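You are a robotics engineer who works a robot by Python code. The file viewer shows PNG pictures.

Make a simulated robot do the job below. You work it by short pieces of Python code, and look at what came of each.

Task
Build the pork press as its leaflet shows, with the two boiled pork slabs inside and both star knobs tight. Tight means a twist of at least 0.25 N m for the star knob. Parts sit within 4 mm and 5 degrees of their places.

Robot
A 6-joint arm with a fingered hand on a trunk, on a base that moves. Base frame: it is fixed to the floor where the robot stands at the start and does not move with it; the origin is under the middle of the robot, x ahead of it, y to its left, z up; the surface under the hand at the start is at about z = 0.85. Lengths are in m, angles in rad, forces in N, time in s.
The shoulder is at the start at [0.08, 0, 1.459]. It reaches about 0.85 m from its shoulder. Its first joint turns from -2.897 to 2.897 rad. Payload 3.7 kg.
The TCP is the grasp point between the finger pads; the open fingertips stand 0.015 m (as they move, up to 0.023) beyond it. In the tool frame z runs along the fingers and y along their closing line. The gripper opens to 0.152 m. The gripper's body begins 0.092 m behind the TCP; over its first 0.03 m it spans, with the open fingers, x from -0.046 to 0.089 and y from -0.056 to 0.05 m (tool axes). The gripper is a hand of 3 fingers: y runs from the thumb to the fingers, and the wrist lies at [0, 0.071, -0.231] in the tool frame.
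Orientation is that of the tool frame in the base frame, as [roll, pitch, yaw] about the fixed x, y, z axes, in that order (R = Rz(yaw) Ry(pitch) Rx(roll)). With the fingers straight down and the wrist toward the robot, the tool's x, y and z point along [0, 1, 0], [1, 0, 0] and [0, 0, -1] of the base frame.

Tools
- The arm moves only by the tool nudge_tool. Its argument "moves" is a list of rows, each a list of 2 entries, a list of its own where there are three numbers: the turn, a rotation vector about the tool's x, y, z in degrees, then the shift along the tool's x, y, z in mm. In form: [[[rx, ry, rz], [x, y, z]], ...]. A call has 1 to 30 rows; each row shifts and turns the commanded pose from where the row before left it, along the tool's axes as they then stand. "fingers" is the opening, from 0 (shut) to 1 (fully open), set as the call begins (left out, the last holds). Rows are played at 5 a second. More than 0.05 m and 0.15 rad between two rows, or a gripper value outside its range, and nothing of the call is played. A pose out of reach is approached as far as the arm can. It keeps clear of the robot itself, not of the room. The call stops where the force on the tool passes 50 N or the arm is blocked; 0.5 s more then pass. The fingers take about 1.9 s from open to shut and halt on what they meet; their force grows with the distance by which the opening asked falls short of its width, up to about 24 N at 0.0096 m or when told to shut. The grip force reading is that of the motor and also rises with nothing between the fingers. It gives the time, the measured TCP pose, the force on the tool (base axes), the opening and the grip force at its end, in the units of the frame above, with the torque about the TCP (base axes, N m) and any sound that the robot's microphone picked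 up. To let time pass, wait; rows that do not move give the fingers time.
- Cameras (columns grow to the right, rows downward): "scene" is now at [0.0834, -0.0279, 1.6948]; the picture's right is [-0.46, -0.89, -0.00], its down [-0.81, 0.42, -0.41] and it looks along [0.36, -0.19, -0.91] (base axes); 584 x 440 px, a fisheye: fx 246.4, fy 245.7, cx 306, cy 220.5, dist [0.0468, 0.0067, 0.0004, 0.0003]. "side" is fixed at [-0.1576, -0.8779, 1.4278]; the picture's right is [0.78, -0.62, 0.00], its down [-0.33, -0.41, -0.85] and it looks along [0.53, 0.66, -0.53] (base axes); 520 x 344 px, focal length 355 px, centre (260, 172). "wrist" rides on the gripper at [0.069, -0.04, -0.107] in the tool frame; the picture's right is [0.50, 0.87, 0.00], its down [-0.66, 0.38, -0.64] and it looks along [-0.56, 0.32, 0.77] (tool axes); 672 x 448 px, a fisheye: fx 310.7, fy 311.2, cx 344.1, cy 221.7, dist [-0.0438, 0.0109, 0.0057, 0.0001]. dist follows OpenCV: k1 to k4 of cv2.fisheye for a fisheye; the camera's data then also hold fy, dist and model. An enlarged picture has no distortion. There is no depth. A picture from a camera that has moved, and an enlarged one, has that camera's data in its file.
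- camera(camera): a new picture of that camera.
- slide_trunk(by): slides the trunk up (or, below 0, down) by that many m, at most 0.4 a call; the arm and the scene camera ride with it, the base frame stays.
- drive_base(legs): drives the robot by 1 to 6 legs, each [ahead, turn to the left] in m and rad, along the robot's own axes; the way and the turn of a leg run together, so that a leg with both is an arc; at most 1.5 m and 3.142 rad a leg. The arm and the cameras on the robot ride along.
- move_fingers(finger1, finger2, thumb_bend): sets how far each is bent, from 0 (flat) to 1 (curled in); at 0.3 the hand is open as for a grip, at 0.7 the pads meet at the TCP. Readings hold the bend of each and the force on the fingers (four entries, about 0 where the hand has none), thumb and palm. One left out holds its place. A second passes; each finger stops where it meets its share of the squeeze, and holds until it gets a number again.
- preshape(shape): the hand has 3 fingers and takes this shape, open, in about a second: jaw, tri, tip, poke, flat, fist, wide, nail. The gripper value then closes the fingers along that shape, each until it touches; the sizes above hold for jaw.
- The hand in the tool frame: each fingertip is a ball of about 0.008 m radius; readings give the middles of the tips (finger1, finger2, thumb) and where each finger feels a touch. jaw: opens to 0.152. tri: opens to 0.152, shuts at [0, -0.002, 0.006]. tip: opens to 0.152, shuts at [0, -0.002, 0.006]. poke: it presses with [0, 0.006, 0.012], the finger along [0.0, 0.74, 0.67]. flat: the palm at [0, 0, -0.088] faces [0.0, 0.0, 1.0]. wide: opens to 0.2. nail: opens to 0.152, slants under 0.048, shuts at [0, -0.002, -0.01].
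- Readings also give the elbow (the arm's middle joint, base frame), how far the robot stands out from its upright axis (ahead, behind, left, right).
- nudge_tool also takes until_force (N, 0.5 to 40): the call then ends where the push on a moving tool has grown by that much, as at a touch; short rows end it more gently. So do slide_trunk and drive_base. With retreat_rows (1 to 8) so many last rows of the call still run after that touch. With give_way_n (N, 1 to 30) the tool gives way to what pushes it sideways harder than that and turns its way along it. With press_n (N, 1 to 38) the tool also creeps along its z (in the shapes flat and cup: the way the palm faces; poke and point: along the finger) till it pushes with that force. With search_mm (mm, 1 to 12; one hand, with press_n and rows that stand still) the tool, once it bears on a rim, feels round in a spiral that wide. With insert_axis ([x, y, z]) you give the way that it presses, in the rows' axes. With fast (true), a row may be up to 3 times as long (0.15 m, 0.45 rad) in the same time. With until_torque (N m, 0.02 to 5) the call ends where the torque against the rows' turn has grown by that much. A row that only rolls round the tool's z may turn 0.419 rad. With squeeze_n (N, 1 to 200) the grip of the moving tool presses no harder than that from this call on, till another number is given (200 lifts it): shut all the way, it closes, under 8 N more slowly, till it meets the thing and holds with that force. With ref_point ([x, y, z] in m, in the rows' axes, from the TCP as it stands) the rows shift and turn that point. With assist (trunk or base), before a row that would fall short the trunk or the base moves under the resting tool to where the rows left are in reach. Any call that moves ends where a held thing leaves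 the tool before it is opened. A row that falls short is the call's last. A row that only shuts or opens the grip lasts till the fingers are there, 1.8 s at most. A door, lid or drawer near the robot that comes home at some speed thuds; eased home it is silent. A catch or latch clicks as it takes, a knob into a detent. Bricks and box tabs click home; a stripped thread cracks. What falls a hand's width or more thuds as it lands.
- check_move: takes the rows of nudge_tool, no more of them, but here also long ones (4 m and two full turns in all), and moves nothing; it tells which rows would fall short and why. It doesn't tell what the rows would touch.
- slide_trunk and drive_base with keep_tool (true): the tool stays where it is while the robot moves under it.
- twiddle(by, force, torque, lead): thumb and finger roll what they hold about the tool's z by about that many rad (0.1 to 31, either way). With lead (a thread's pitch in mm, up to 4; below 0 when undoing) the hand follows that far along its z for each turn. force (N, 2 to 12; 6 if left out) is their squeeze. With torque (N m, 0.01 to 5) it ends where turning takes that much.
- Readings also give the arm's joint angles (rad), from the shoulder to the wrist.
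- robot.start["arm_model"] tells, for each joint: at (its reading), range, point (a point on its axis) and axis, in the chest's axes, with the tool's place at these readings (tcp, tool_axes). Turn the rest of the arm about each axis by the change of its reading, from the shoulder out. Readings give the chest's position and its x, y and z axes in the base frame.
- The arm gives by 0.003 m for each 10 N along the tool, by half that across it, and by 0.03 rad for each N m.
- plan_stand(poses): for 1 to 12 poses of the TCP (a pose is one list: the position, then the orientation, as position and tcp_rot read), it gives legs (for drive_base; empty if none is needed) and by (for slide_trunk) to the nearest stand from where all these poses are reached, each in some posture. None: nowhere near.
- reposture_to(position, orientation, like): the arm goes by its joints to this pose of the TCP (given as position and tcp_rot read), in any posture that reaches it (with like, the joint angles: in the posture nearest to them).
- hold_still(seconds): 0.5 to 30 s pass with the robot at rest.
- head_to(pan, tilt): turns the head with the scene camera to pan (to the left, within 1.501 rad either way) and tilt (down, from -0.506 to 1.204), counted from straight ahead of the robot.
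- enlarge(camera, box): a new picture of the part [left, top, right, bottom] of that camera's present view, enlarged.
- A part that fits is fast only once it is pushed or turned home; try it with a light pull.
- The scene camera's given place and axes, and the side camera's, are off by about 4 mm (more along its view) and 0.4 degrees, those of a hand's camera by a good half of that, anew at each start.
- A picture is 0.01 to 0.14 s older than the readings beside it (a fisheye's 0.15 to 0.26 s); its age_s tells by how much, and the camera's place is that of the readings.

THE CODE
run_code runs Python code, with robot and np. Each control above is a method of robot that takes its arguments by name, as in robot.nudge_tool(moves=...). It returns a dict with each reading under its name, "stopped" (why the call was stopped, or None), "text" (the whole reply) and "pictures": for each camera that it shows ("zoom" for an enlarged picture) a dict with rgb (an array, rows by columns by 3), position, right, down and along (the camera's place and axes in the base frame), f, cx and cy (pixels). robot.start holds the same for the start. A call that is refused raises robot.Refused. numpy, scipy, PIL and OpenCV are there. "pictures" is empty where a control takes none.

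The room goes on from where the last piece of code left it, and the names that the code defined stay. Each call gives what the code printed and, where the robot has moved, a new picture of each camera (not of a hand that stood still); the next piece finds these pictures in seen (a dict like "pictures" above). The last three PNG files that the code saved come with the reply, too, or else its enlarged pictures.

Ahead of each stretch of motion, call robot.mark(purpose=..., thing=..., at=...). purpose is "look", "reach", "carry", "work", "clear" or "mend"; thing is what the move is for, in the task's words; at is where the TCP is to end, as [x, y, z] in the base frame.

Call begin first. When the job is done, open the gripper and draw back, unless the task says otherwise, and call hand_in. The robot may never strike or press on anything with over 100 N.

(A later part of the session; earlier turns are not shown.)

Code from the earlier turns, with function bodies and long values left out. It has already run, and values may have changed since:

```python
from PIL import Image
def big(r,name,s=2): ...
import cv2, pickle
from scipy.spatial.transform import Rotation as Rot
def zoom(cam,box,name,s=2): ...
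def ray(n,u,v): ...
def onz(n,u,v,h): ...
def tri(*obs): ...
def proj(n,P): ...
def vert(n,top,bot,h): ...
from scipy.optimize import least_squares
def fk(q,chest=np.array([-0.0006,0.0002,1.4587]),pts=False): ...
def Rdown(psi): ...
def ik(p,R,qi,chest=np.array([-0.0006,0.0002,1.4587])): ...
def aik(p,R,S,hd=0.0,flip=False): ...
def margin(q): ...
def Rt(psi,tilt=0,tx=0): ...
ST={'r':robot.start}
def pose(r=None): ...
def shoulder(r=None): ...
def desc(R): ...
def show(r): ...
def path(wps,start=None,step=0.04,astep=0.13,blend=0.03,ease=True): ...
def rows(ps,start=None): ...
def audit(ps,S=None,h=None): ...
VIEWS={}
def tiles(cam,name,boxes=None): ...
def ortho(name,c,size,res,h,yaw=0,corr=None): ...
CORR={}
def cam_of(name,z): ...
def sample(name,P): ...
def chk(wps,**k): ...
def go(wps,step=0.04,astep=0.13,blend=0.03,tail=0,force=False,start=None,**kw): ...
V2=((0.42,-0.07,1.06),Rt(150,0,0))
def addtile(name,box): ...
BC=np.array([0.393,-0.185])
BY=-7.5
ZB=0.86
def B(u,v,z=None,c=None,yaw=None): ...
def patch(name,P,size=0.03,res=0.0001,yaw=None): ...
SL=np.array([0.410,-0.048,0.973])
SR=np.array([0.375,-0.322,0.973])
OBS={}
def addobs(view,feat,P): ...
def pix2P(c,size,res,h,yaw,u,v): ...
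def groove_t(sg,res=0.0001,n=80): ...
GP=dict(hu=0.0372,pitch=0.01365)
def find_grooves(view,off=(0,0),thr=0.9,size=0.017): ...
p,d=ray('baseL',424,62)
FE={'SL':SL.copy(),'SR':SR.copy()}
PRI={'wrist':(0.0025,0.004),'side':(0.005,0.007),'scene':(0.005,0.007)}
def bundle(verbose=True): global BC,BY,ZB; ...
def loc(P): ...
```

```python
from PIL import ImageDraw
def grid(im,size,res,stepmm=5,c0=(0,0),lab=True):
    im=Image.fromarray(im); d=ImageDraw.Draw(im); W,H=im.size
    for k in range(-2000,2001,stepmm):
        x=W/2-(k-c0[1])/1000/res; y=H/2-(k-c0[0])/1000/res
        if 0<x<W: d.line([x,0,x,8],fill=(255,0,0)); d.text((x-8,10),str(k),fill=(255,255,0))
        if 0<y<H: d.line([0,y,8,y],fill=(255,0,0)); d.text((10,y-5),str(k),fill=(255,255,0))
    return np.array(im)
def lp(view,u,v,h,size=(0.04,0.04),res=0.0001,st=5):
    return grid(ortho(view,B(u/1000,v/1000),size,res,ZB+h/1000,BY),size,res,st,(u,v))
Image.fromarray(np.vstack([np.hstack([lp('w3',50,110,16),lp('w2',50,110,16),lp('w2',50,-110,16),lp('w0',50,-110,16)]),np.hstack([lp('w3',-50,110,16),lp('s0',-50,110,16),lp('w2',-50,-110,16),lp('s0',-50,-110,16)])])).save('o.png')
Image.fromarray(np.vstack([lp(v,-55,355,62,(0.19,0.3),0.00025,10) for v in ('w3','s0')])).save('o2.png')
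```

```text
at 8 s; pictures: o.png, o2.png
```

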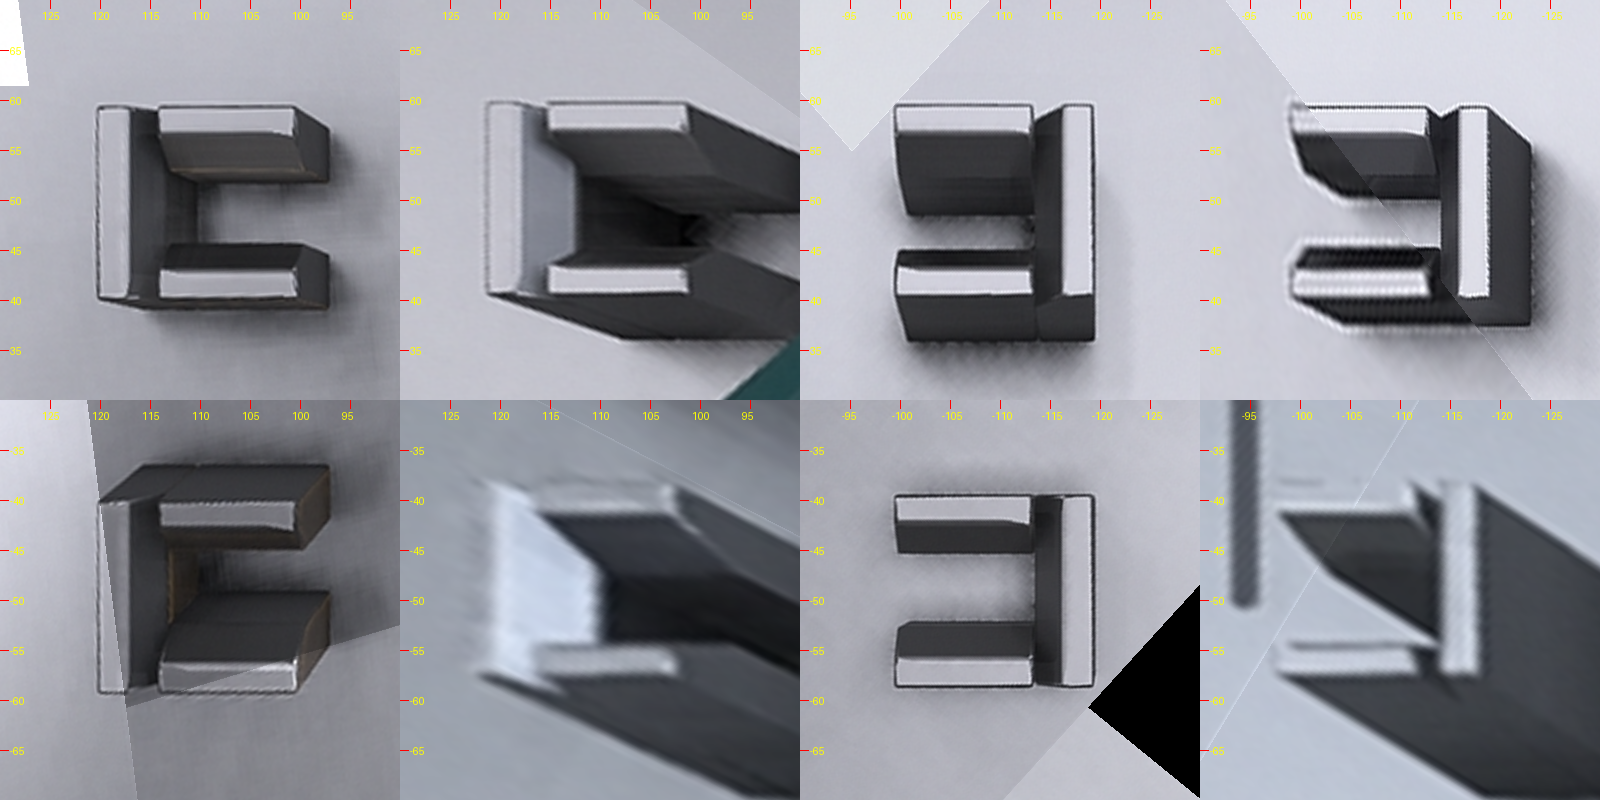

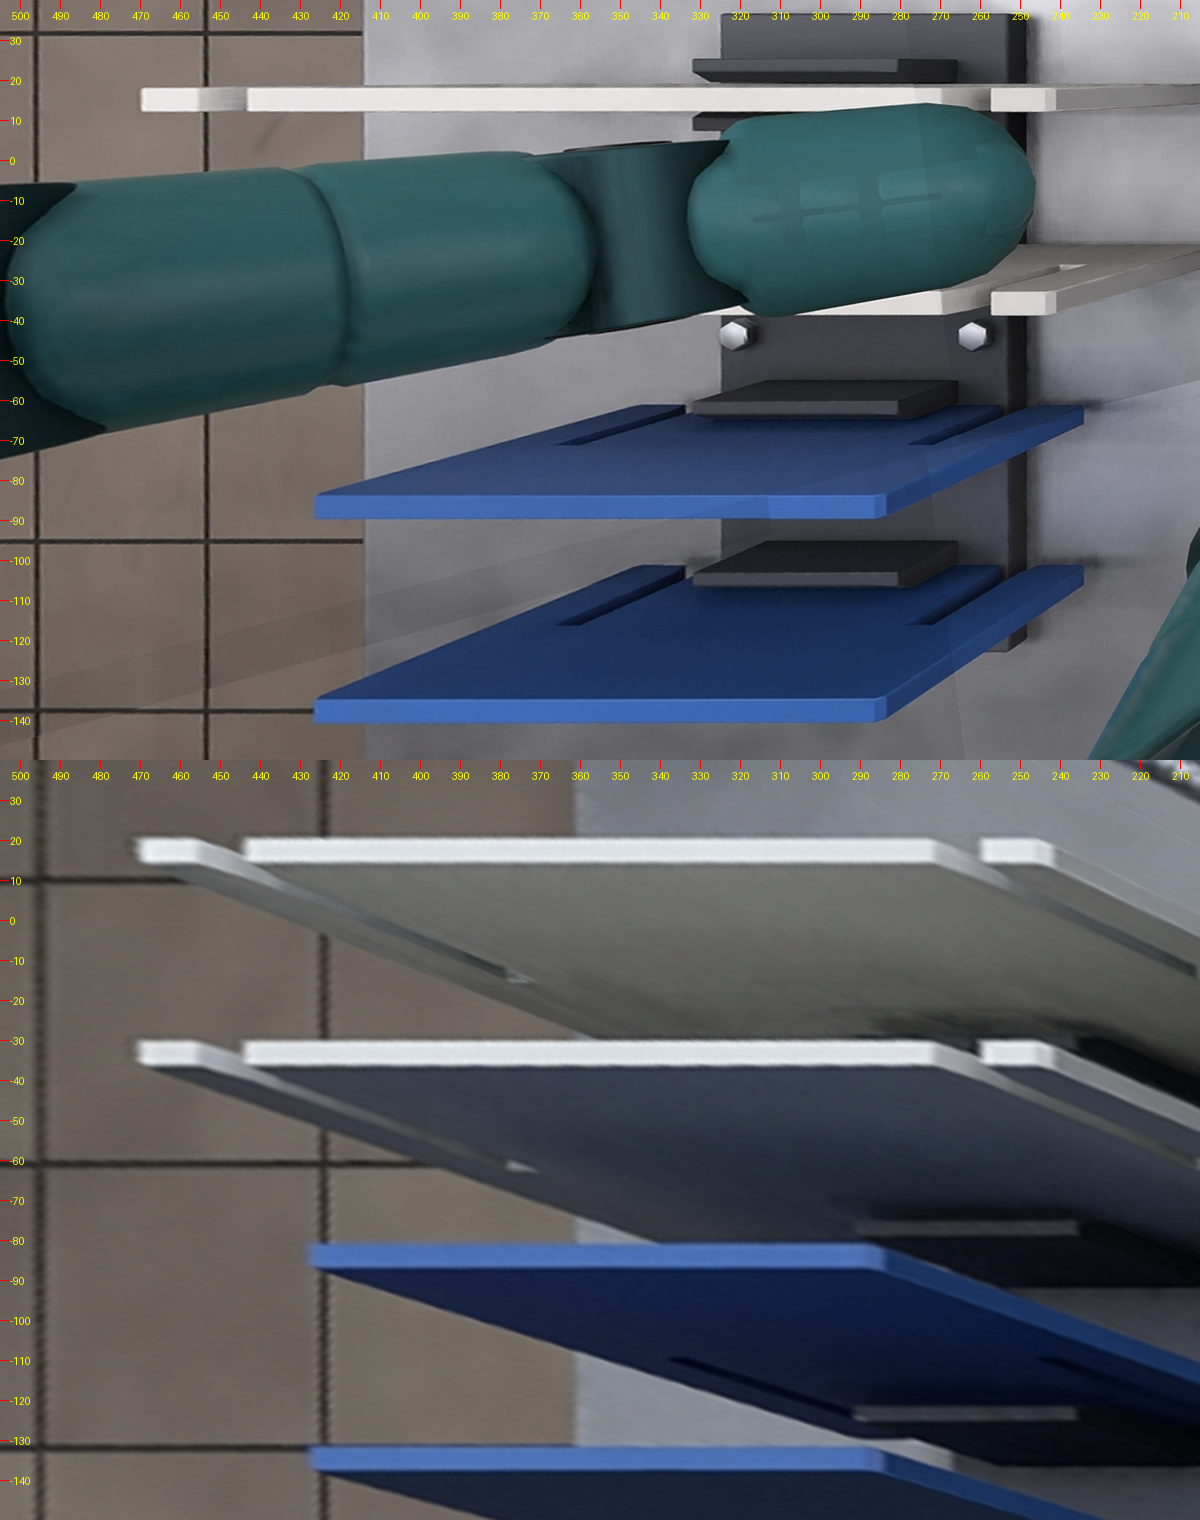

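```python
def lo(view,feat,u,v,h): addobs(view,feat,B(u/1000,v/1000,ZB+h/1000))
def px2l(x,y,y0=0): return (-55+(380-(y-y0))*0.25, 355+(600-x)*0.25)
for f,a,b in [('w2L',(141,99.5),(137,850.5)),('w2R',(1046,99),(1037,850.5)),('w1R',(1046,302.5),(1037,1052)),('b2L',(315,506.5),(309,1255)),('b2R',(876,506.5),(869,1256)),('b1L',(315,710.5),(309,1457.5)),('b1R',(876,710.5),(869,1458))]:
    lo('w3',f,*px2l(*a),62); lo('s0',f,*px2l(*b,760),62); FE[f]=B(px2l(*a)[0]/1000,px2l(*a)[1]/1000,ZB+0.064)
bundle()
Image.fromarray(np.vstack([lp(v,-55,355,64.5,(0.19,0.3),0.00025,10) for v in ('w3','h2')])).save('o2.png')
def vplane(view,u,v0,v1,h0,h1,res=0.0002):
    V,H=np.meshgrid(np.arange(v1,v0,-res*1000)-res*500,np.arange(h1,h0,-res*1000)-res*500)
    a=np.radians(BY); P=np.stack([BC[0]+u/1000*np.cos(a)-V/1000*np.sin(a),BC[1]+u/1000*np.sin(a)+V/1000*np.cos(a),ZB+H/1000],-1)
    return grid(sample(view,P),None,res,10,((h0+h1)/2,(v0+v1)/2))
Image.fromarray(np.vstack([vplane('s0',12.3,220,490,-20,80),vplane('w3',-133,220,490,-20,80),vplane('s0',-139,220,490,-20,80)])).save('o.png')
```

```text
plate [ 0.3958 -0.1859] -7.408655904271469 0.8576038450361724 {'hu': np.float64(0.03764128033984509), 'pitch': np.float64(0.013692149989670083)} sd [0.0005 0.0005 0.1374 0.0026]
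wrist [-1.9  1.8  2. ] [ 0.17  0.04 -0.1 ]
side [ 1.3  2.4 -0.1] [-0.35  0.18 -0.03]
scene [-1.9  0.3 -3.6] [ 0.18  0.07 -0.15]
@h2 [-0.1 -0.   0. ] [ 0.01 -0.02 -0.02]
@h3 [ 0.1  0.  -0. ] [-0.01  0.02  0.02]
@w0 [-0.1  0.1 -0.1] [ 0.02  0.04 -0.03]
@w2 [0.  0.4 0. ] [-0.04 -0.03  0.01]
@w3 [ 0.1 -0.4  0.1] [ 0.03 -0.    0.02]
SL [ 0.4137 -0.049   0.9695] [  0.0886 138.047  111.9417] [('w3', np.float64(0.01)), ('h2', np.float64(0.1)), ('s0', np.float64(0.06))]
SR [ 0.3782 -0.3227  0.9699] [   0.2036 -137.8892  112.3315] [('w0', np.float64(0.02)), ('w2', np.float64(0.04)), ('s0', np.float64(0.02)), ('h2', np.float64(0.12))]
b1L [0.3154 0.2504 0.9219] [-135.978   422.3066   64.3324] [('w3', np.float64(0.02)), ('s0', np.float64(0.07))]
b1R [0.2975 0.1128 0.9219] [-135.9998  283.5344   64.2636] [('w3', np.float64(0.04)), ('s0', np.float64(0.15))]
b2L [0.3654 0.244  0.9219] [-85.5342 422.4092  64.2706] [('w3', np.float64(0.02)), ('s0', np.float64(0.08))]
b2R [0.3475 0.1065 0.9217] [-85.5975 283.7161  64.1011] [('w3', np.float64(0.02)), ('s0', np.float64(0.08))]
w1R [0.3922 0.058  0.9219] [-35.012  241.4149  64.3457] [('w3', np.float64(0.03)), ('s0', np.float64(0.12))]
w2L [0.4709 0.2737 0.9218] [ 15.2017 465.4678  64.2417] [('w3', np.float64(0.0)), ('s0', np.float64(0.01))]
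w2R [0.4421 0.0517 0.9218] [ 15.3186 241.5901  64.1629] [('w3', np.float64(0.0)), ('s0', np.float64(0.02))]
h2 rms 0.11193141714442706
h3 rms 0.11761159268359218
s0 rms 0.08840358705958185
w0 rms 0.10472307222409526
w2 rms 0.11123443061029477
w3 rms 0.0964532661187986
at 8 s; pictures: o2.png, o.png
```

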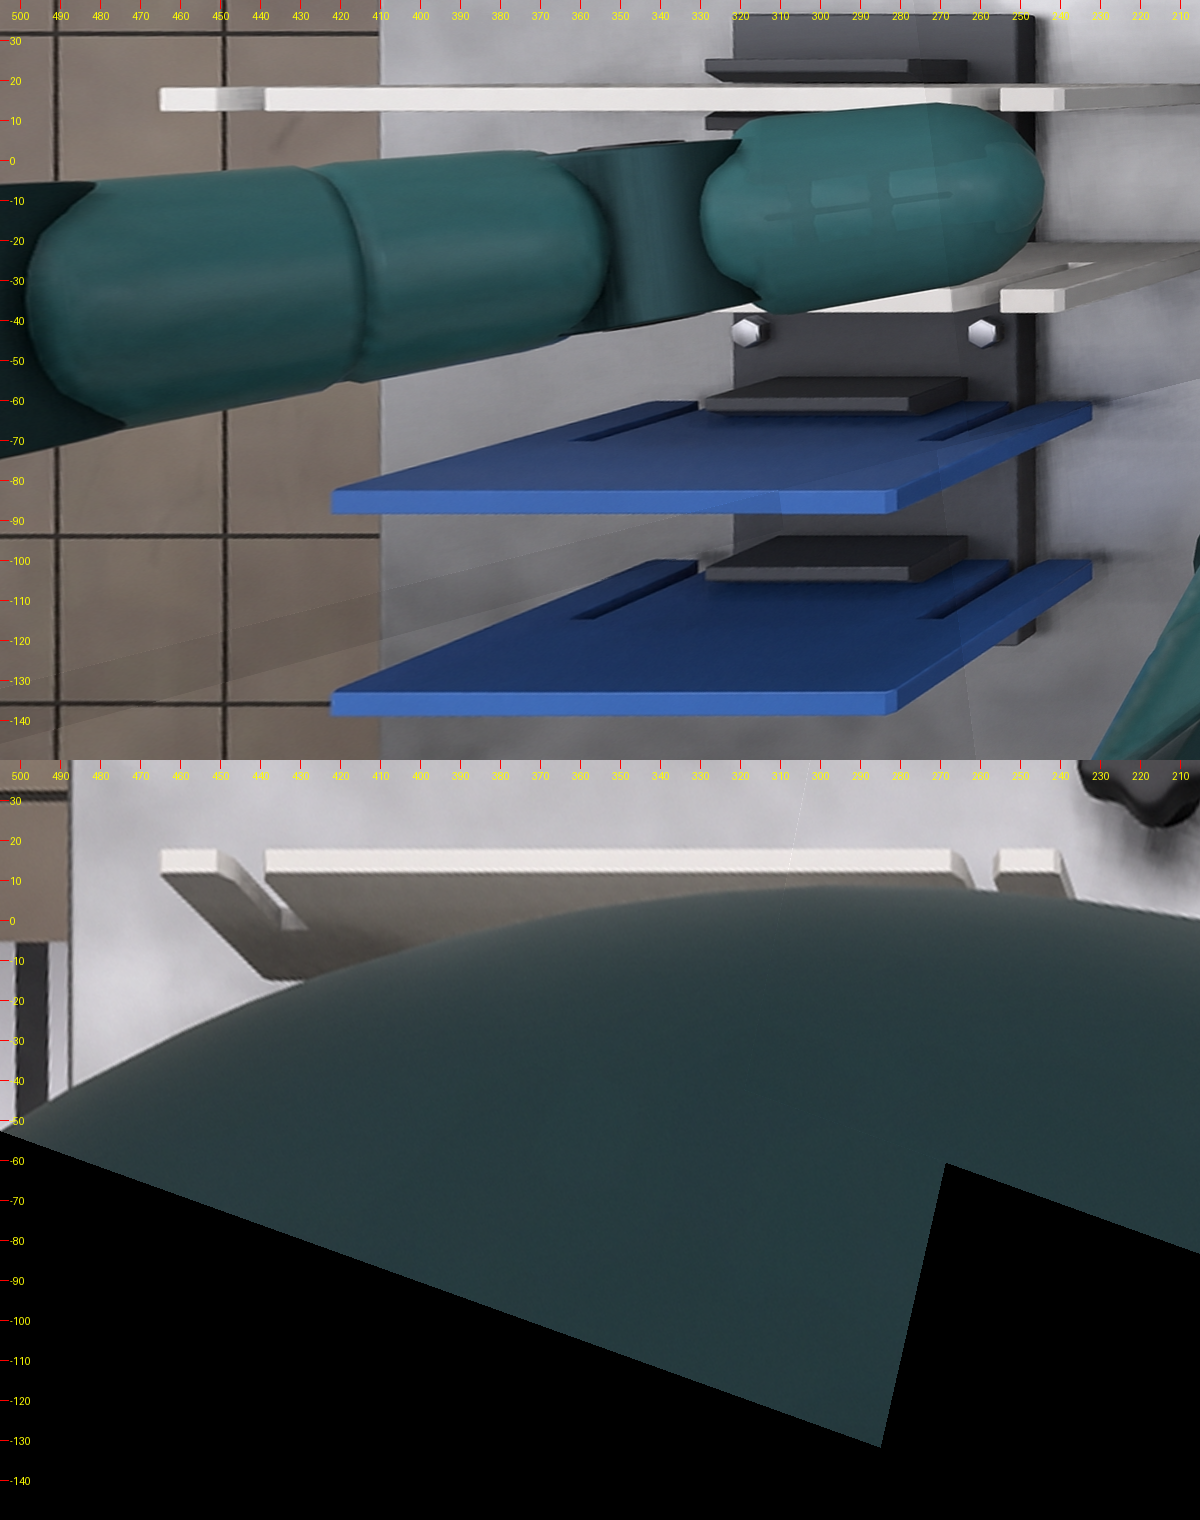

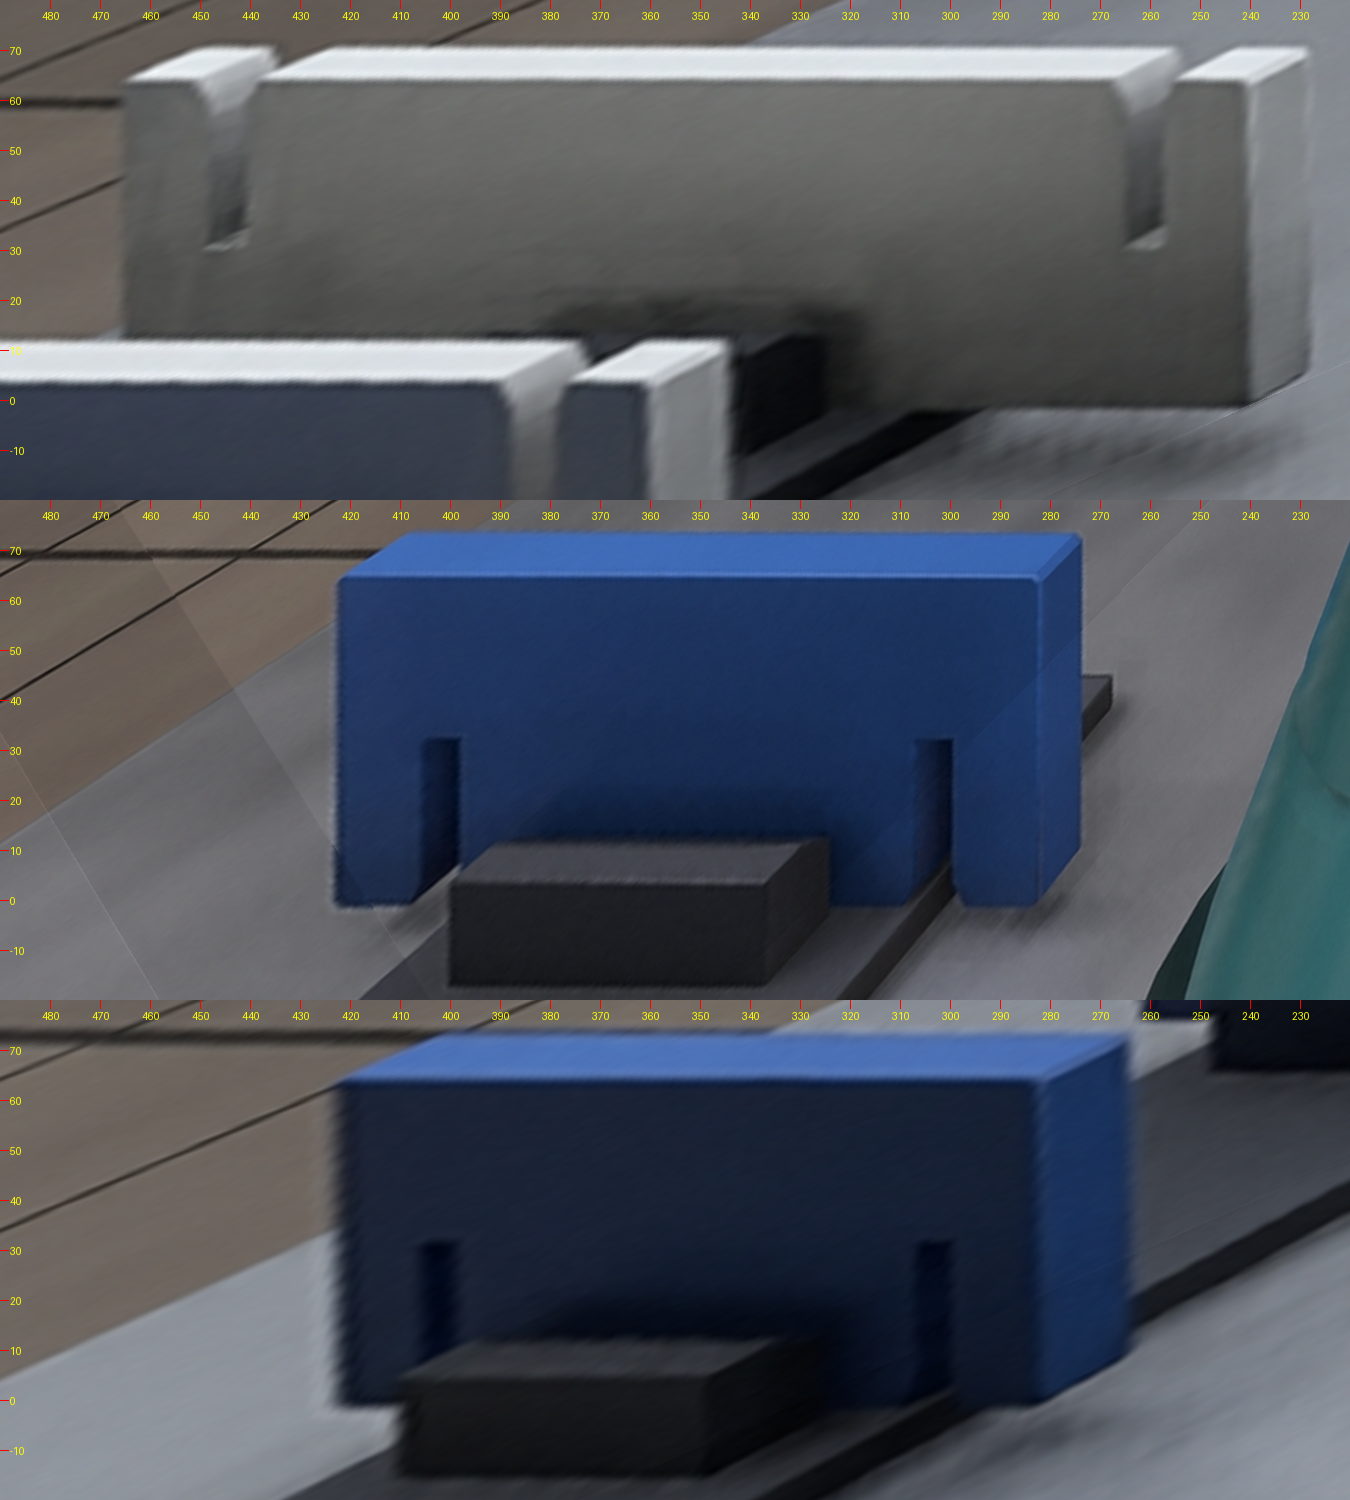

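```python
robot.mark(purpose='reach',thing='long wall',at=B(0.0153,0.3527,0.915).tolist())
r=show(robot.drive_base(legs=[[0,-1.25],[0.205,0]],keep_tool=True)); print(r['robot x, y, heading'],shoulder(),r['stands out'])
```

```text
t 22.2 stop None p [ 0.4223 -0.0685  1.0599] psi 149.97 tilt [-0.26 -0.17  0.  ] F [0.5, -0.1, 0.1] T [0.0, -0.03, 0.0] gap 0.0373 grip 0.0
   q [-1.951, 0.3, 0.0, 1.993, -0.705, -1.93, -2.274] chest [0.0692, -0.1928, 1.4583] ff [0.0, 0.0, 0.0, 0.1, 0.0, 0.0] tips [[0.023, 0.0131, 0.006], [-0.0234, 0.0129, 0.006], [0.0001, -0.0265, 0.0065]]
[0.0702, -0.1928, -1.227] (array([ 0.0962, -0.2681,  1.4583]), -1.227) [0.268, 0.268, 0.428, 0.304]
at 22 s; pictures: scene, wrist, side
```

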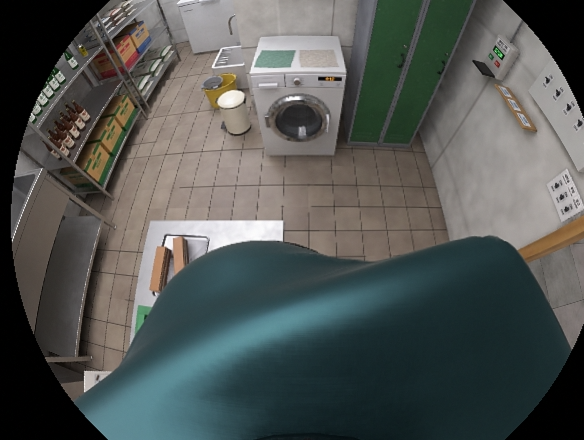

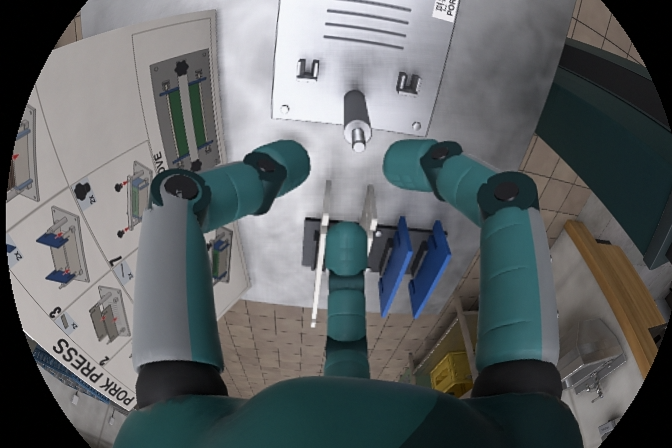

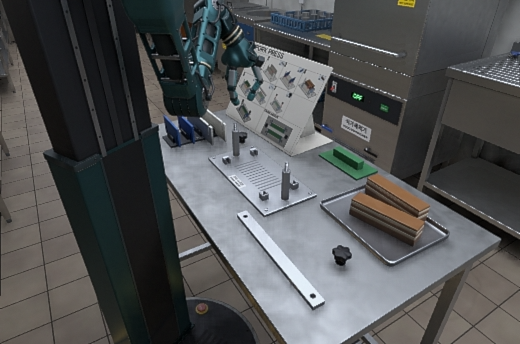

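```python
PSI=BY+180
def Bm(u,v,h): return B(u/1000,v/1000,ZB+h/1000)
def lpose():
    p,R=pose(); psi,e=desc(R); print('   local',loc(p).round(1),'dpsi %.2f'%((psi-BY+45)%90-45),'tilt',e.round(2))
wp=[(Bm(11,335,135),Rt(PSI)),(Bm(11.3,352.7,95),Rt(PSI))]
audit(path(wp+[(Bm(11.3,352.7,54),Rt(PSI))]))
r=go(wp,step=0.045,blend=0.02); lpose()
tiles('wrist','w4')
Image.fromarray(lp('w4',-35,355,64.3,(0.19,0.3),0.00025,10)).save('o.png')
```

```text
[ 0.425 -0.05   1.054] 152 [-1.98  0.32  1.94 -0.7  -1.91 -2.25] 0.10
[ 0.429 -0.013  1.043] 156 [-2.04  0.37  1.81 -0.68 -1.84 -2.21] 0.17
[0.434 0.023 1.031] 160 [-2.09  0.42  1.67 -0.66 -1.76 -2.17] 0.25
[0.439 0.06  1.019] 164 [-2.13  0.49  1.51 -0.64 -1.67 -2.13] 0.34
[0.444 0.097 1.008] 167 [-2.17  0.56  1.33 -0.63 -1.57 -2.09] 0.44
[0.448 0.131 0.994] 171 [-2.2   0.65  1.12 -0.62 -1.45 -2.04] 0.56
[0.451 0.155 0.968] 173 [-2.21  0.74  0.85 -0.64 -1.3  -1.94] 0.47
[0.452 0.162 0.931] 173 [-2.22  0.85  0.48 -0.71 -1.1  -1.76] 0.09
[0.452 0.162 0.912] 173 None -1.00
t 24.0 stop None p [0.4543 0.1625 0.9501] psi 172.88 tilt [0.03 0.23 0.  ] F [-0.3, 0.0, 0.4] T [-0.03, -0.02, 0.0] gap 0.0373 grip 0.0
   q [-2.22, 0.805, 0.0, 0.644, -0.675, -1.192, -1.848] chest [0.07, -0.1929, 1.459] ff [0.0, 0.1, 0.1, 0.0, 0.0, 0.0] tips [[0.023, 0.0131, 0.006], [-0.0234, 0.0129, 0.006], [0.0001, -0.0265, 0.0065]]
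   err mm [ 1.8  0.1 -2.5] deg [-0.23 -0.    0.29] rows 7
   local [ 13.1 353.   92.5] dpsi 0.29 tilt [0.03 0.23 0.  ]
w4 15 tiles 34.5s
at 24 s; pictures: scene, wrist, side, o.png
```

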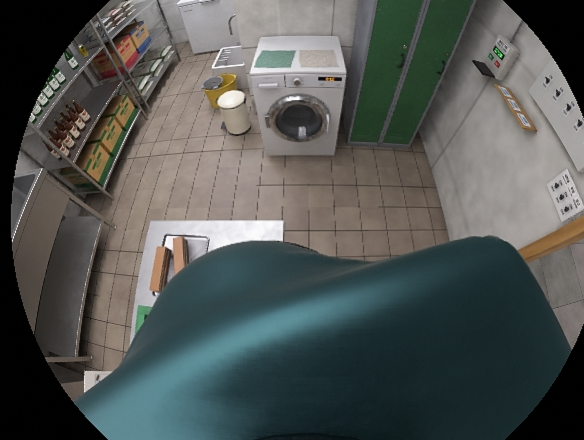

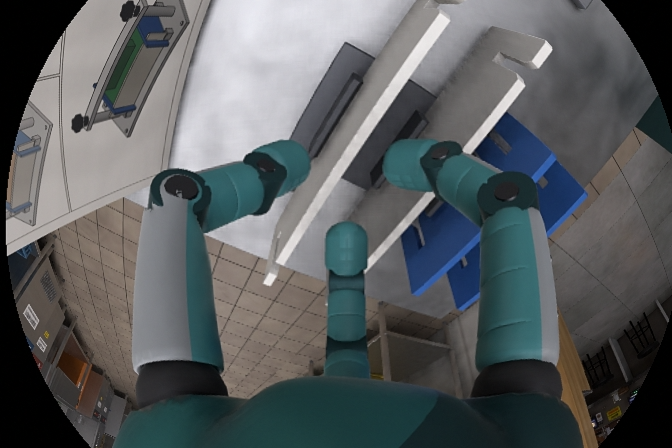

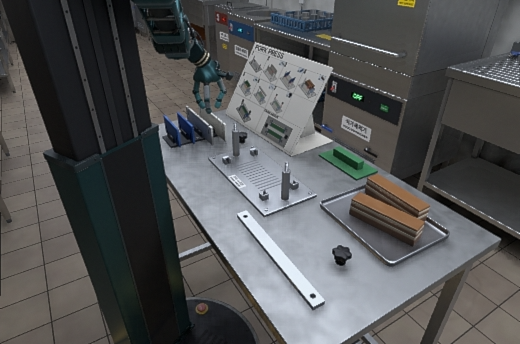

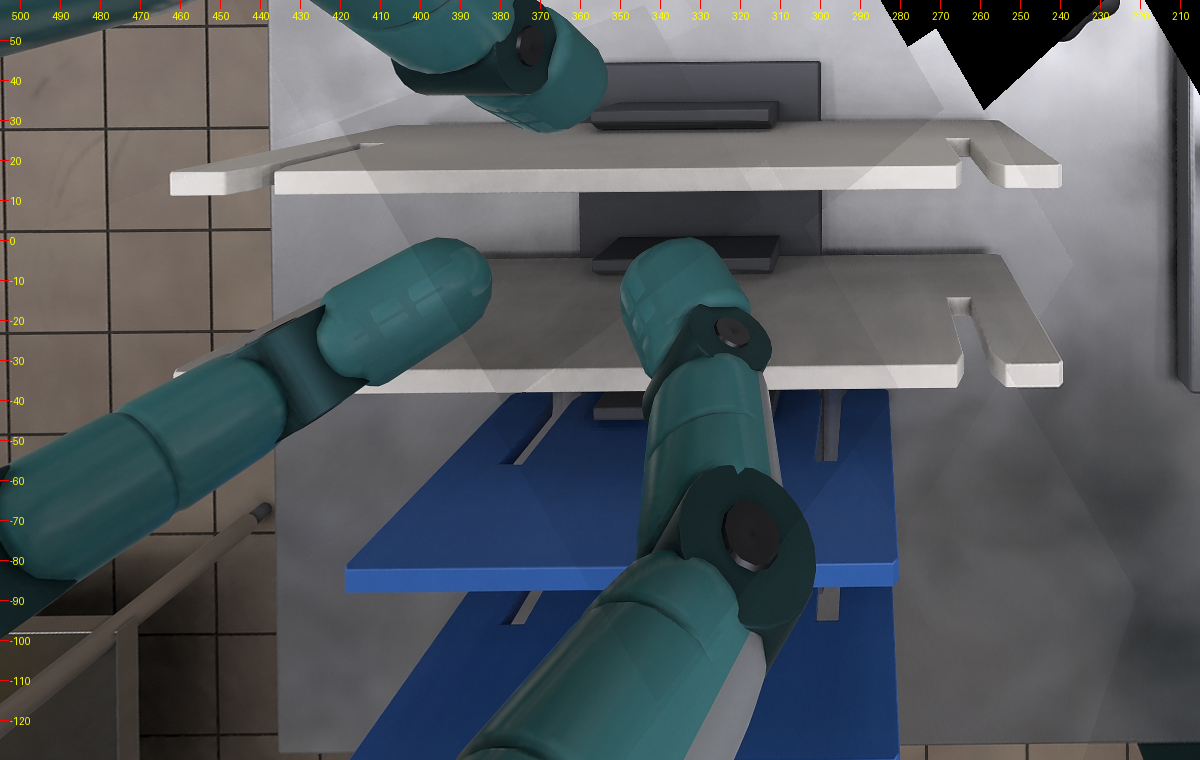

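```python
def px2(x,y,c,size,res): return (c[0]+(size[0]/res/2-y)*res*1000, c[1]+(size[1]/res/2-x)*res*1000)
for f,a in [('w2L',(171,183.5)),('w2R',(1053,176)),('w1R',(1054,375.5)),('b2L',(347,580.5)),('b2R',(892,574.5))]:
    lo('w4',f,*px2(*a,(-35,355),(0.19,0.3),0.00025),64.3)
bundle()
import os; print(sorted(os.listdir('.'))[-30:])
z=VIEWS['w4']['tiles'][0]; p,R=pose(); print(R.T@(z['position']-p), R.T@np.column_stack([z['right'],z['down'],z['along']]))
z=VIEWS['w3']['tiles'][0]; p,R=pose(VIEWS['w3']['r']); print(R.T@(z['position']-p), R.T@np.column_stack([z['right'],z['down'],z['along']]))
z=VIEWS['w2']['tiles'][0]; p,R=pose(VIEWS['w2']['r']); print(R.T@(z['position']-p), R.T@np.column_stack([z['right'],z['down'],z['along']]))
```

```text
plate [ 0.3958 -0.1862] -7.364354863475582 0.8575109197137376 {'hu': np.float64(0.03764556517739921), 'pitch': np.float64(0.013692656657170694)} sd [0.0003 0.0003 0.0939 0.0023]
wrist [-2.1  2.2  2. ] [ 0.2   0.05 -0.09]
side [1.4 2.7 0.7] [-0.35  0.18 -0.07]
scene [-1.6  0.4 -3.5] [ 0.19  0.07 -0.2 ]
@h2 [-0.1 -0.   0. ] [ 0.01 -0.02 -0.02]
@h3 [ 0.1  0.  -0. ] [-0.    0.02  0.02]
@w0 [-0.  -0.   0.1] [-0.01  0.04 -0.06]
@w2 [0.  0.1 0.1] [-0.03 -0.03 -0.03]
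@w3 [ 0.3 -0.8  0.4] [ 0.07  0.03 -0.05]
@w4 [-0.3  0.7 -0.6] [-0.01 -0.04  0.18]
SL [ 0.4136 -0.0492  0.9693] [  0.045  138.1285 111.8213] [('w3', np.float64(0.04)), ('h2', np.float64(0.11)), ('s0', np.float64(0.13))]
SR [ 0.3783 -0.3229  0.9698] [   0.1786 -137.8681  112.2731] [('w0', np.float64(0.05)), ('w2', np.float64(0.1)), ('s0', np.float64(0.14)), ('h2', np.float64(0.13))]
b1L [0.3151 0.2493 0.9218] [-135.8408  421.5384   64.2856] [('w3', np.float64(0.03)), ('s0', np.float64(0.12))]
b1R [0.2973 0.1121 0.9217] [-135.8935  283.1975   64.2164] [('w3', np.float64(0.05)), ('s0', np.float64(0.2))]
b2L [0.3651 0.2418 0.9223] [-85.3518 420.4961  64.8065] [('w3', np.float64(0.2)), ('s0', np.float64(0.49)), ('w4', np.float64(0.16))]
b2R [0.3474 0.1057 0.9216] [-85.445  283.2375  64.0658] [('w3', np.float64(0.17)), ('s0', np.float64(0.08)), ('w4', np.float64(0.17))]
w1R [0.392  0.0581 0.9213] [-35.1344 241.7785  63.7862] [('w3', np.float64(0.1)), ('s0', np.float64(0.52)), ('w4', np.float64(0.09))]
w2L [0.47   0.272  0.9222] [ 14.8889 463.8832  64.7131] [('w3', np.float64(0.16)), ('s0', np.float64(0.1)), ('w4', np.float64(0.17))]
w2R [0.442  0.0517 0.9212] [ 15.3429 241.8684  63.6543] [('w3', np.float64(0.15)), ('s0', np.float64(0.31)), ('w4', np.float64(0.09))]
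h2 rms 0.11947843139990594
h3 rms 0.11722776896077858
s0 rms 0.16487548656194112
w0 rms 0.10934204151222046
w2 rms 0.11192452657272371
w3 rms 0.11616274660663188
w4 rms 0.14090852582052946
['.link', '.mark', '.new', '.shown', 'a.png', 'b.png', 'bar.png', 'baseL.png', 'baseR.png', 'c.png', 'green.png', 'hand.png', 'now.json', 'o.png', 'o2.png', 'pics', 'pork.png', 'printed.txt', 'rack.png', 's_base.png', 's_rack.png', 'side_all.png', 'side_low.png', 'w_green.png', 'w_hand.png', 'w_pork.png']
[ 0.0693 -0.0385 -0.1063] [[ 0.498  -0.6624 -0.5598]
 [ 0.8672  0.3823  0.3191]
 [ 0.0026 -0.6443  0.7648]]
[ 0.07   -0.0405 -0.1063] [[ 0.5002 -0.6614 -0.5588]
 [ 0.8659  0.3837  0.321 ]
 [ 0.002  -0.6444  0.7646]]
[ 0.0698 -0.0416 -0.106 ] [[ 0.5    -0.6614 -0.5591]
 [ 0.866   0.38    0.325 ]
 [-0.0024 -0.6467  0.7627]]
at 24 s; pictures: none, as the robot has not moved
```

```python
r=robot.camera(camera='wrist'); print(r['text']); print(r.keys())
r=robot.check_move(moves=[[[0,0,0],[0,0,0]]]); print(r['text']); print(r.keys())
for z in VIEWS['w4']['tiles'][::5]: print(z['position'],z['along'],z['right'])
print({k:v for k,v in seen['wrist'].items() if k!='rgb'})
```

```text
taken
dict_keys(['stopped', 'text', 'taken', 'pictures'])
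every row is in reach
fingertips at the last pose, as now bent (base frame): [[0.437, 0.142, 0.946], [0.443, 0.187, 0.946], [0.479, 0.159, 0.946]]
dict_keys(['stopped', 'text', 'every row is in reach', 'fingertips at the last pose, as now bent (base frame)', 'pictures'])
[0.4839 0.0894 1.0567] [-0.2472  0.5919 -0.7672] [-0.9222 -0.3867 -0.0011]
[0.4839 0.0894 1.0567] [-0.2472  0.5919 -0.7672] [-0.9222 -0.3867 -0.0011]
[0.4839 0.0894 1.0567] [-0.2472  0.5919 -0.7672] [-0.9222 -0.3867 -0.0011]
{'position': array([0.4839, 0.0894, 1.0567]), 'right': array([-0.9222, -0.3867, -0.0011]), 'down': array([-0.2973,  0.7073,  0.6414]), 'along': array([-0.2472,  0.5919, -0.7672]), 'f': 310.7, 'cx': 344.1, 'cy': 221.7, 'fy': 311.2, 'dist': array([-0.0438,  0.0109,  0.0057,  0.0001]), 'model': 'fisheye', 'age_s': 0.159}
at 24 s; pictures: scene, wrist, side
```

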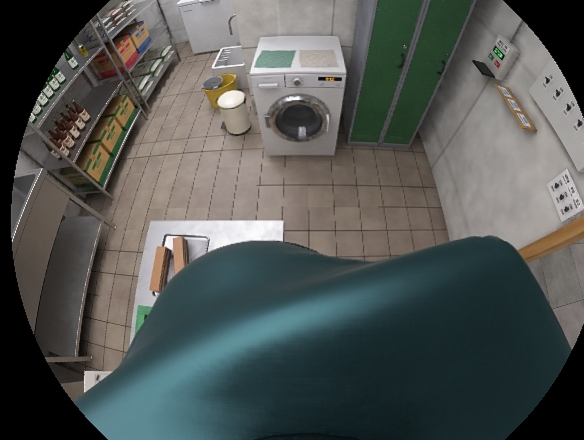

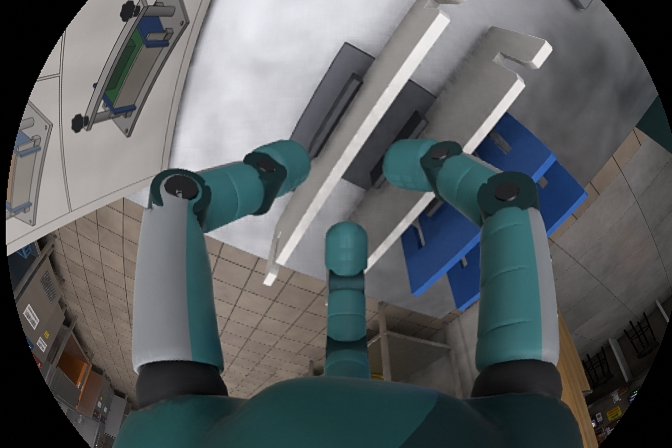

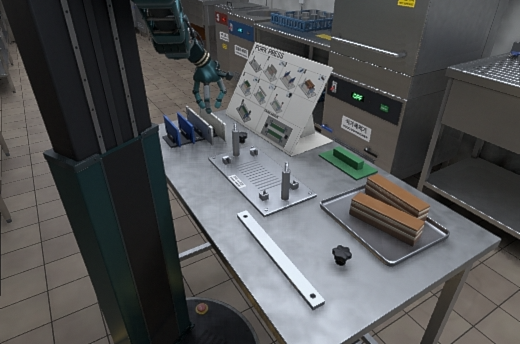

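```python
z=robot.start['pictures']['wrist']; p,R=pose(robot.start)
MP=R.T@(z['position']-p); MR=Rot.from_matrix(R.T@np.column_stack([z['right'],z['down'],z['along']])).as_matrix(); print(MP,MR)
def tool_from_cam(z):
    Rc=Rot.from_matrix(np.column_stack([z['right'],z['down'],z['along']])).as_matrix(); R=Rc@MR.T; return np.array(z['position'])-R@MP,R
def rest():
    z=robot.camera(camera='wrist')['pictures']['wrist']; p,R=tool_from_cam(z); ST['rest']=(p,R); psi,e=desc(R)
    print('   rest local',loc(p).round(1),'dpsi %.2f'%((psi-BY+45)%90-45),'tilt',e.round(2)); return p,R
for k in list(CORR):
    if k[0]=='@': CORR[k]=np.zeros(6)
import inspect
_ls=least_squares
PV=(0.0005,0.002)
class _P(dict):
    def get(s,k,d=None): return dict.get(s,k,PV)
PRI=_P(PRI); bundle(False); print(BC,BY,ZB,{k:np.r_[v[:3]*1000,np.degrees(v[3:])].round(2) for k,v in CORR.items()},{f:loc(FE[f]).round(1) for f in FE})
rest()
r=show(robot.slide_trunk(by=-0.038)); rest()
```

```text
[ 0.0696 -0.0389 -0.1065] [[ 0.4997 -0.6631 -0.5573]
 [ 0.8662  0.3835  0.3204]
 [ 0.0013 -0.6428  0.766 ]]
[ 0.3958 -0.1863] -7.330961306754218 0.8575265437036095 {'wrist': array([-1.98,  2.01,  1.92,  0.16,  0.05, -0.09]), 'side': array([ 1.9 ,  2.3 ,  0.64, -0.37,  0.16, -0.1 ]), 'scene': array([-1.09,  0.23, -3.35,  0.18,  0.04, -0.22]), '@h2': array([-0.03, -0.01, -0.01,  0.01, -0.02, -0.05]), '@h3': array([ 0.02,  0.01, -0.02,  0.  ,  0.03,  0.03]), '@w0': array([-0.11,  0.04,  0.08, -0.02,  0.09, -0.09]), '@w2': array([ 0.06,  0.09,  0.08, -0.02, -0.05, -0.09]), '@w3': array([ 0.22, -0.62,  0.51,  0.12,  0.04, -0.07]), '@w4': array([-0.25,  0.56, -0.61, -0.04, -0.07,  0.29])} {'SL': array([  0. , 138.1, 111.7]), 'SR': array([   0.1, -137.8,  112.4]), 'w2L': array([ 15.1, 464.6,  64.1]), 'w2R': array([ 15.3,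 241.8,  63.6]), 'w1R': array([-35.1, 241.8,  63.7]), 'b2L': array([-85.4, 420.9,  64.4]), 'b2R': array([-85.5, 283.3,  63.9]), 'b1L': array([-135.8,  421.7,   64. ]), 'b1R': array([-135.9,  283.3,   64. ])}
   rest local [ 13.2 354.   92.5] dpsi 0.10 tilt [0.04 0.1  0.  ]
t 25.0 stop None p [0.4543 0.1631 0.9136] psi 172.88 tilt [0.15 0.11 0.  ] F [0.2, 0.9, -0.1] T [-0.01, 0.04, 0.01] gap 0.0373 grip 0.1
   q [-2.222, 0.805, 0.0, 0.641, -0.679, -1.187, -1.843] chest [0.0692, -0.1924, 1.4215] ff [0.0, 0.0, 0.0, 0.1, 0.1, 0.0] tips [[0.023, 0.0131, 0.006], [-0.0234, 0.0129, 0.006], [0.0001, -0.0265, 0.0065]]
   rest local [ 14.  354.1  54.9] dpsi 0.18 tilt [0.04 0.03 0.  ]
at 25 s; pictures: scene, wrist, side
```

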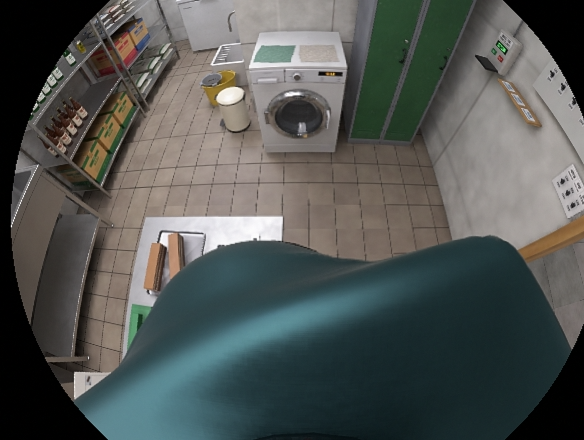

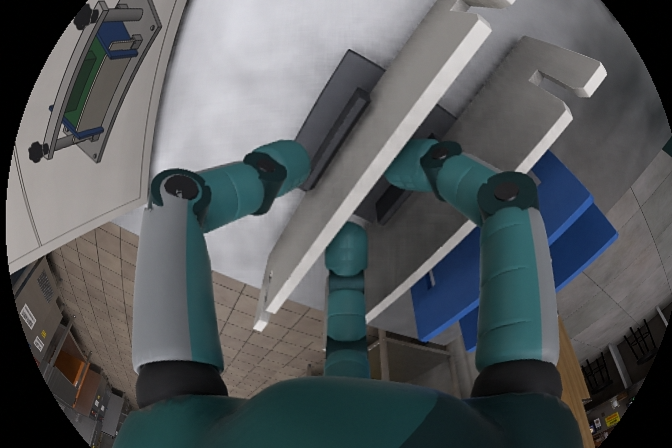

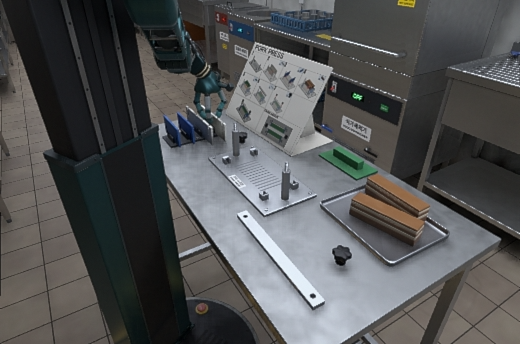

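```python
MP=np.array([0.0693,-0.0400,-0.1065]); c40,s40=np.cos(np.radians(40)),np.sin(np.radians(40)); c30=np.cos(np.radians(30))
MR=np.column_stack([[0.5,c30,0],[-c30*c40,0.5*c40,-s40],[-c30*s40,0.5*s40,c40]])
ZR=[[0,0,0],[0,0,0]]
r=show(robot.nudge_tool(moves=[[[0,0,0],[0,1.5,0]],ZR,ZR,ZR],fingers=0.0)); print(r['text']); rest()
```

```text
t 26.2 stop None p [0.4529 0.1637 0.9116] psi 172.88 tilt [0.15 0.11 0.  ] F [0.4, 0.3, 1.6] T [0.05, -0.04, 0.01] gap 0.0063 grip 0.2
   q [-2.224, 0.801, 0.0, 0.646, -0.679, -1.19, -1.843] chest [0.0692, -0.1925, 1.4215] ff [0.8, 0.9, 0.1, 0.0, 1.6, 0.0] tips [[0.0099, 0.0062, 0.0071], [-0.0103, 0.005, 0.007], [0.0, -0.0152, 0.0067]]
clock: 26.2
position: [0.4529, 0.1637, 0.9116]
tcp_rot: [-3.139, -0.002, -1.695]
ft_force: [0.4, 0.3, 1.6]
mean force: [-0.41, 0.02, 0.05]
ft_torque: [0.05, -0.04, 0.01]
finger_gap: 0.0063
grasp_force: 0.2
shape: jaw
bend: [0.68, 0.68, 0.67]
finger forces: [0.8, 0.9, 0.1, 0.0, 1.6, 0.0]
fingertips: [[0.0099, 0.0062, 0.0071], [-0.0103, 0.005, 0.007], [0.0, -0.0152, 0.0067]]
touch: [[0.0101, -0.002, 0.0069], [-0.0099, -0.0012, 0.0075], [0.0003, -0.0087, 0.0068]]
joint angles: [-2.224, 0.801, 0.0, 0.646, -0.679, -1.19, -1.843]
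elbow: [0.2442, -0.0429, 1.2092]
joints allow a turn about the tool's z of: [0.175, -0.873]
trunk travel left (down, up): [-0.781, 0.059]
robot x, y, heading: [0.0702, -0.1926, -1.227]
stands out: [0.268, 0.298, 0.539, 0.304]
chest position: [0.0692, -0.1925, 1.4215]
chest axes: [[0.3373, -0.9414, 0.0001], [0.9414, 0.3373, -0.0001], [0.0001, 0.0001, 1.0]]
head pan, tilt: [-0.476, 1.15]
   rest local [ 11.7 353.7  53.4] dpsi 0.09 tilt [0.14 0.03 0.  ]
at 26 s; pictures: scene, wrist, side
```

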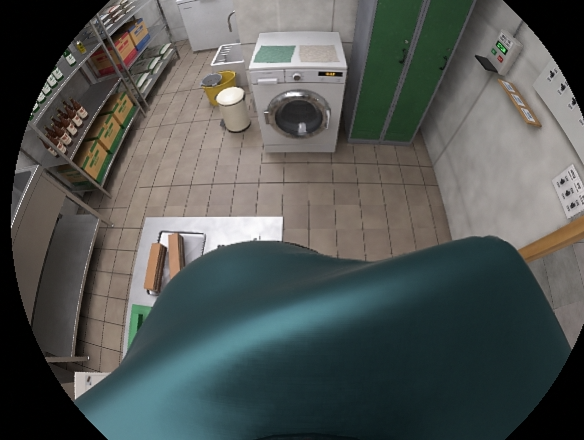

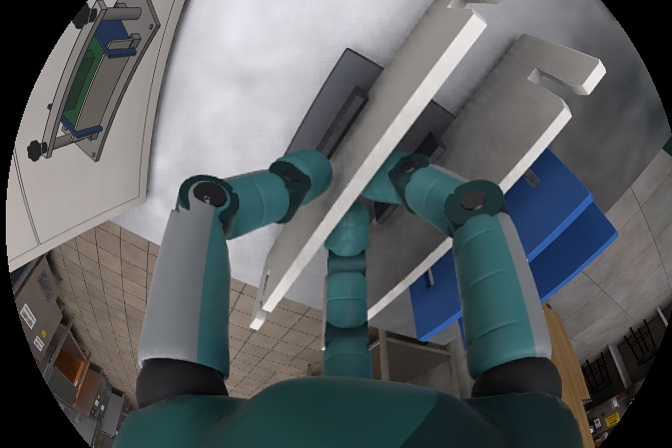

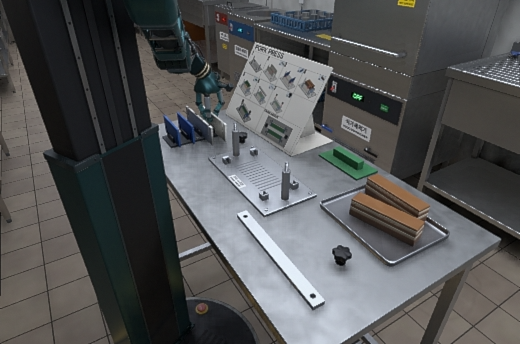

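```python
robot.mark(purpose='carry',thing='long wall',at=Bm(45,0,56).tolist())
r=show(robot.slide_trunk(by=0.055)); rest()
def wall_tiles(name):
    tiles('wrist',name,[[400,0,530,110],[330,0,600,40],[200,260,330,370],[300,80,460,240],[220,150,360,290],[60,0,620,340]])
wall_tiles('g1')
def tsample(view,o,ex,ey,size,res,st=10,c0=(0,0)):
    """plane in the tool frame (mm): picture right=ex, up=ey"""
    z=VIEWS[view]['tiles'][0]; p,R=tool_from_cam(z)
    U,V=np.meshgrid((np.arange(int(size[0]/res))+.5)*res-size[0]/2,size[1]/2-(np.arange(int(size[1]/res))+.5)*res)
    P=(np.array(o)+U[...,None]*np.array(ex)+V[...,None]*np.array(ey))/1000
    return grid(sample(view,P@R.T+p),None,res/1000,st,c0)
Image.fromarray(np.vstack([tsample('g1',[0,-8,22],[-1,0,0],[0,0,-1],(260,100),0.2,10,(-22,0)),tsample('g1',[0,-5,-10],[-1,0,0],[0,1,0],(260,40),0.2,5,(-5,0))])).save('o.png')
```

```text
t 27.4 stop None p [0.4522 0.1628 0.9669] psi 172.88 tilt [0.15 0.11 0.  ] F [-0.7, -0.7, -1.1] T [0.01, 0.01, 0.01] gap 0.0058 grip 23.9
   q [-2.224, 0.796, 0.0, 0.663, -0.675, -1.201, -1.85] chest [0.0699, -0.1916, 1.4751] ff [21.9, 21.7, 0.0, 0.1, 24.4, 0.1] tips [[0.0061, 0.0031, 0.0057], [-0.0064, 0.0032, 0.005], [0.0002, -0.0124, 0.0052]]
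   rest local [ 10.  353.7 110.4] dpsi 0.08 tilt [0.18 0.06 0.  ]
g1 6 tiles 12.8s
at 27 s; pictures: scene, wrist, side, o.png
```

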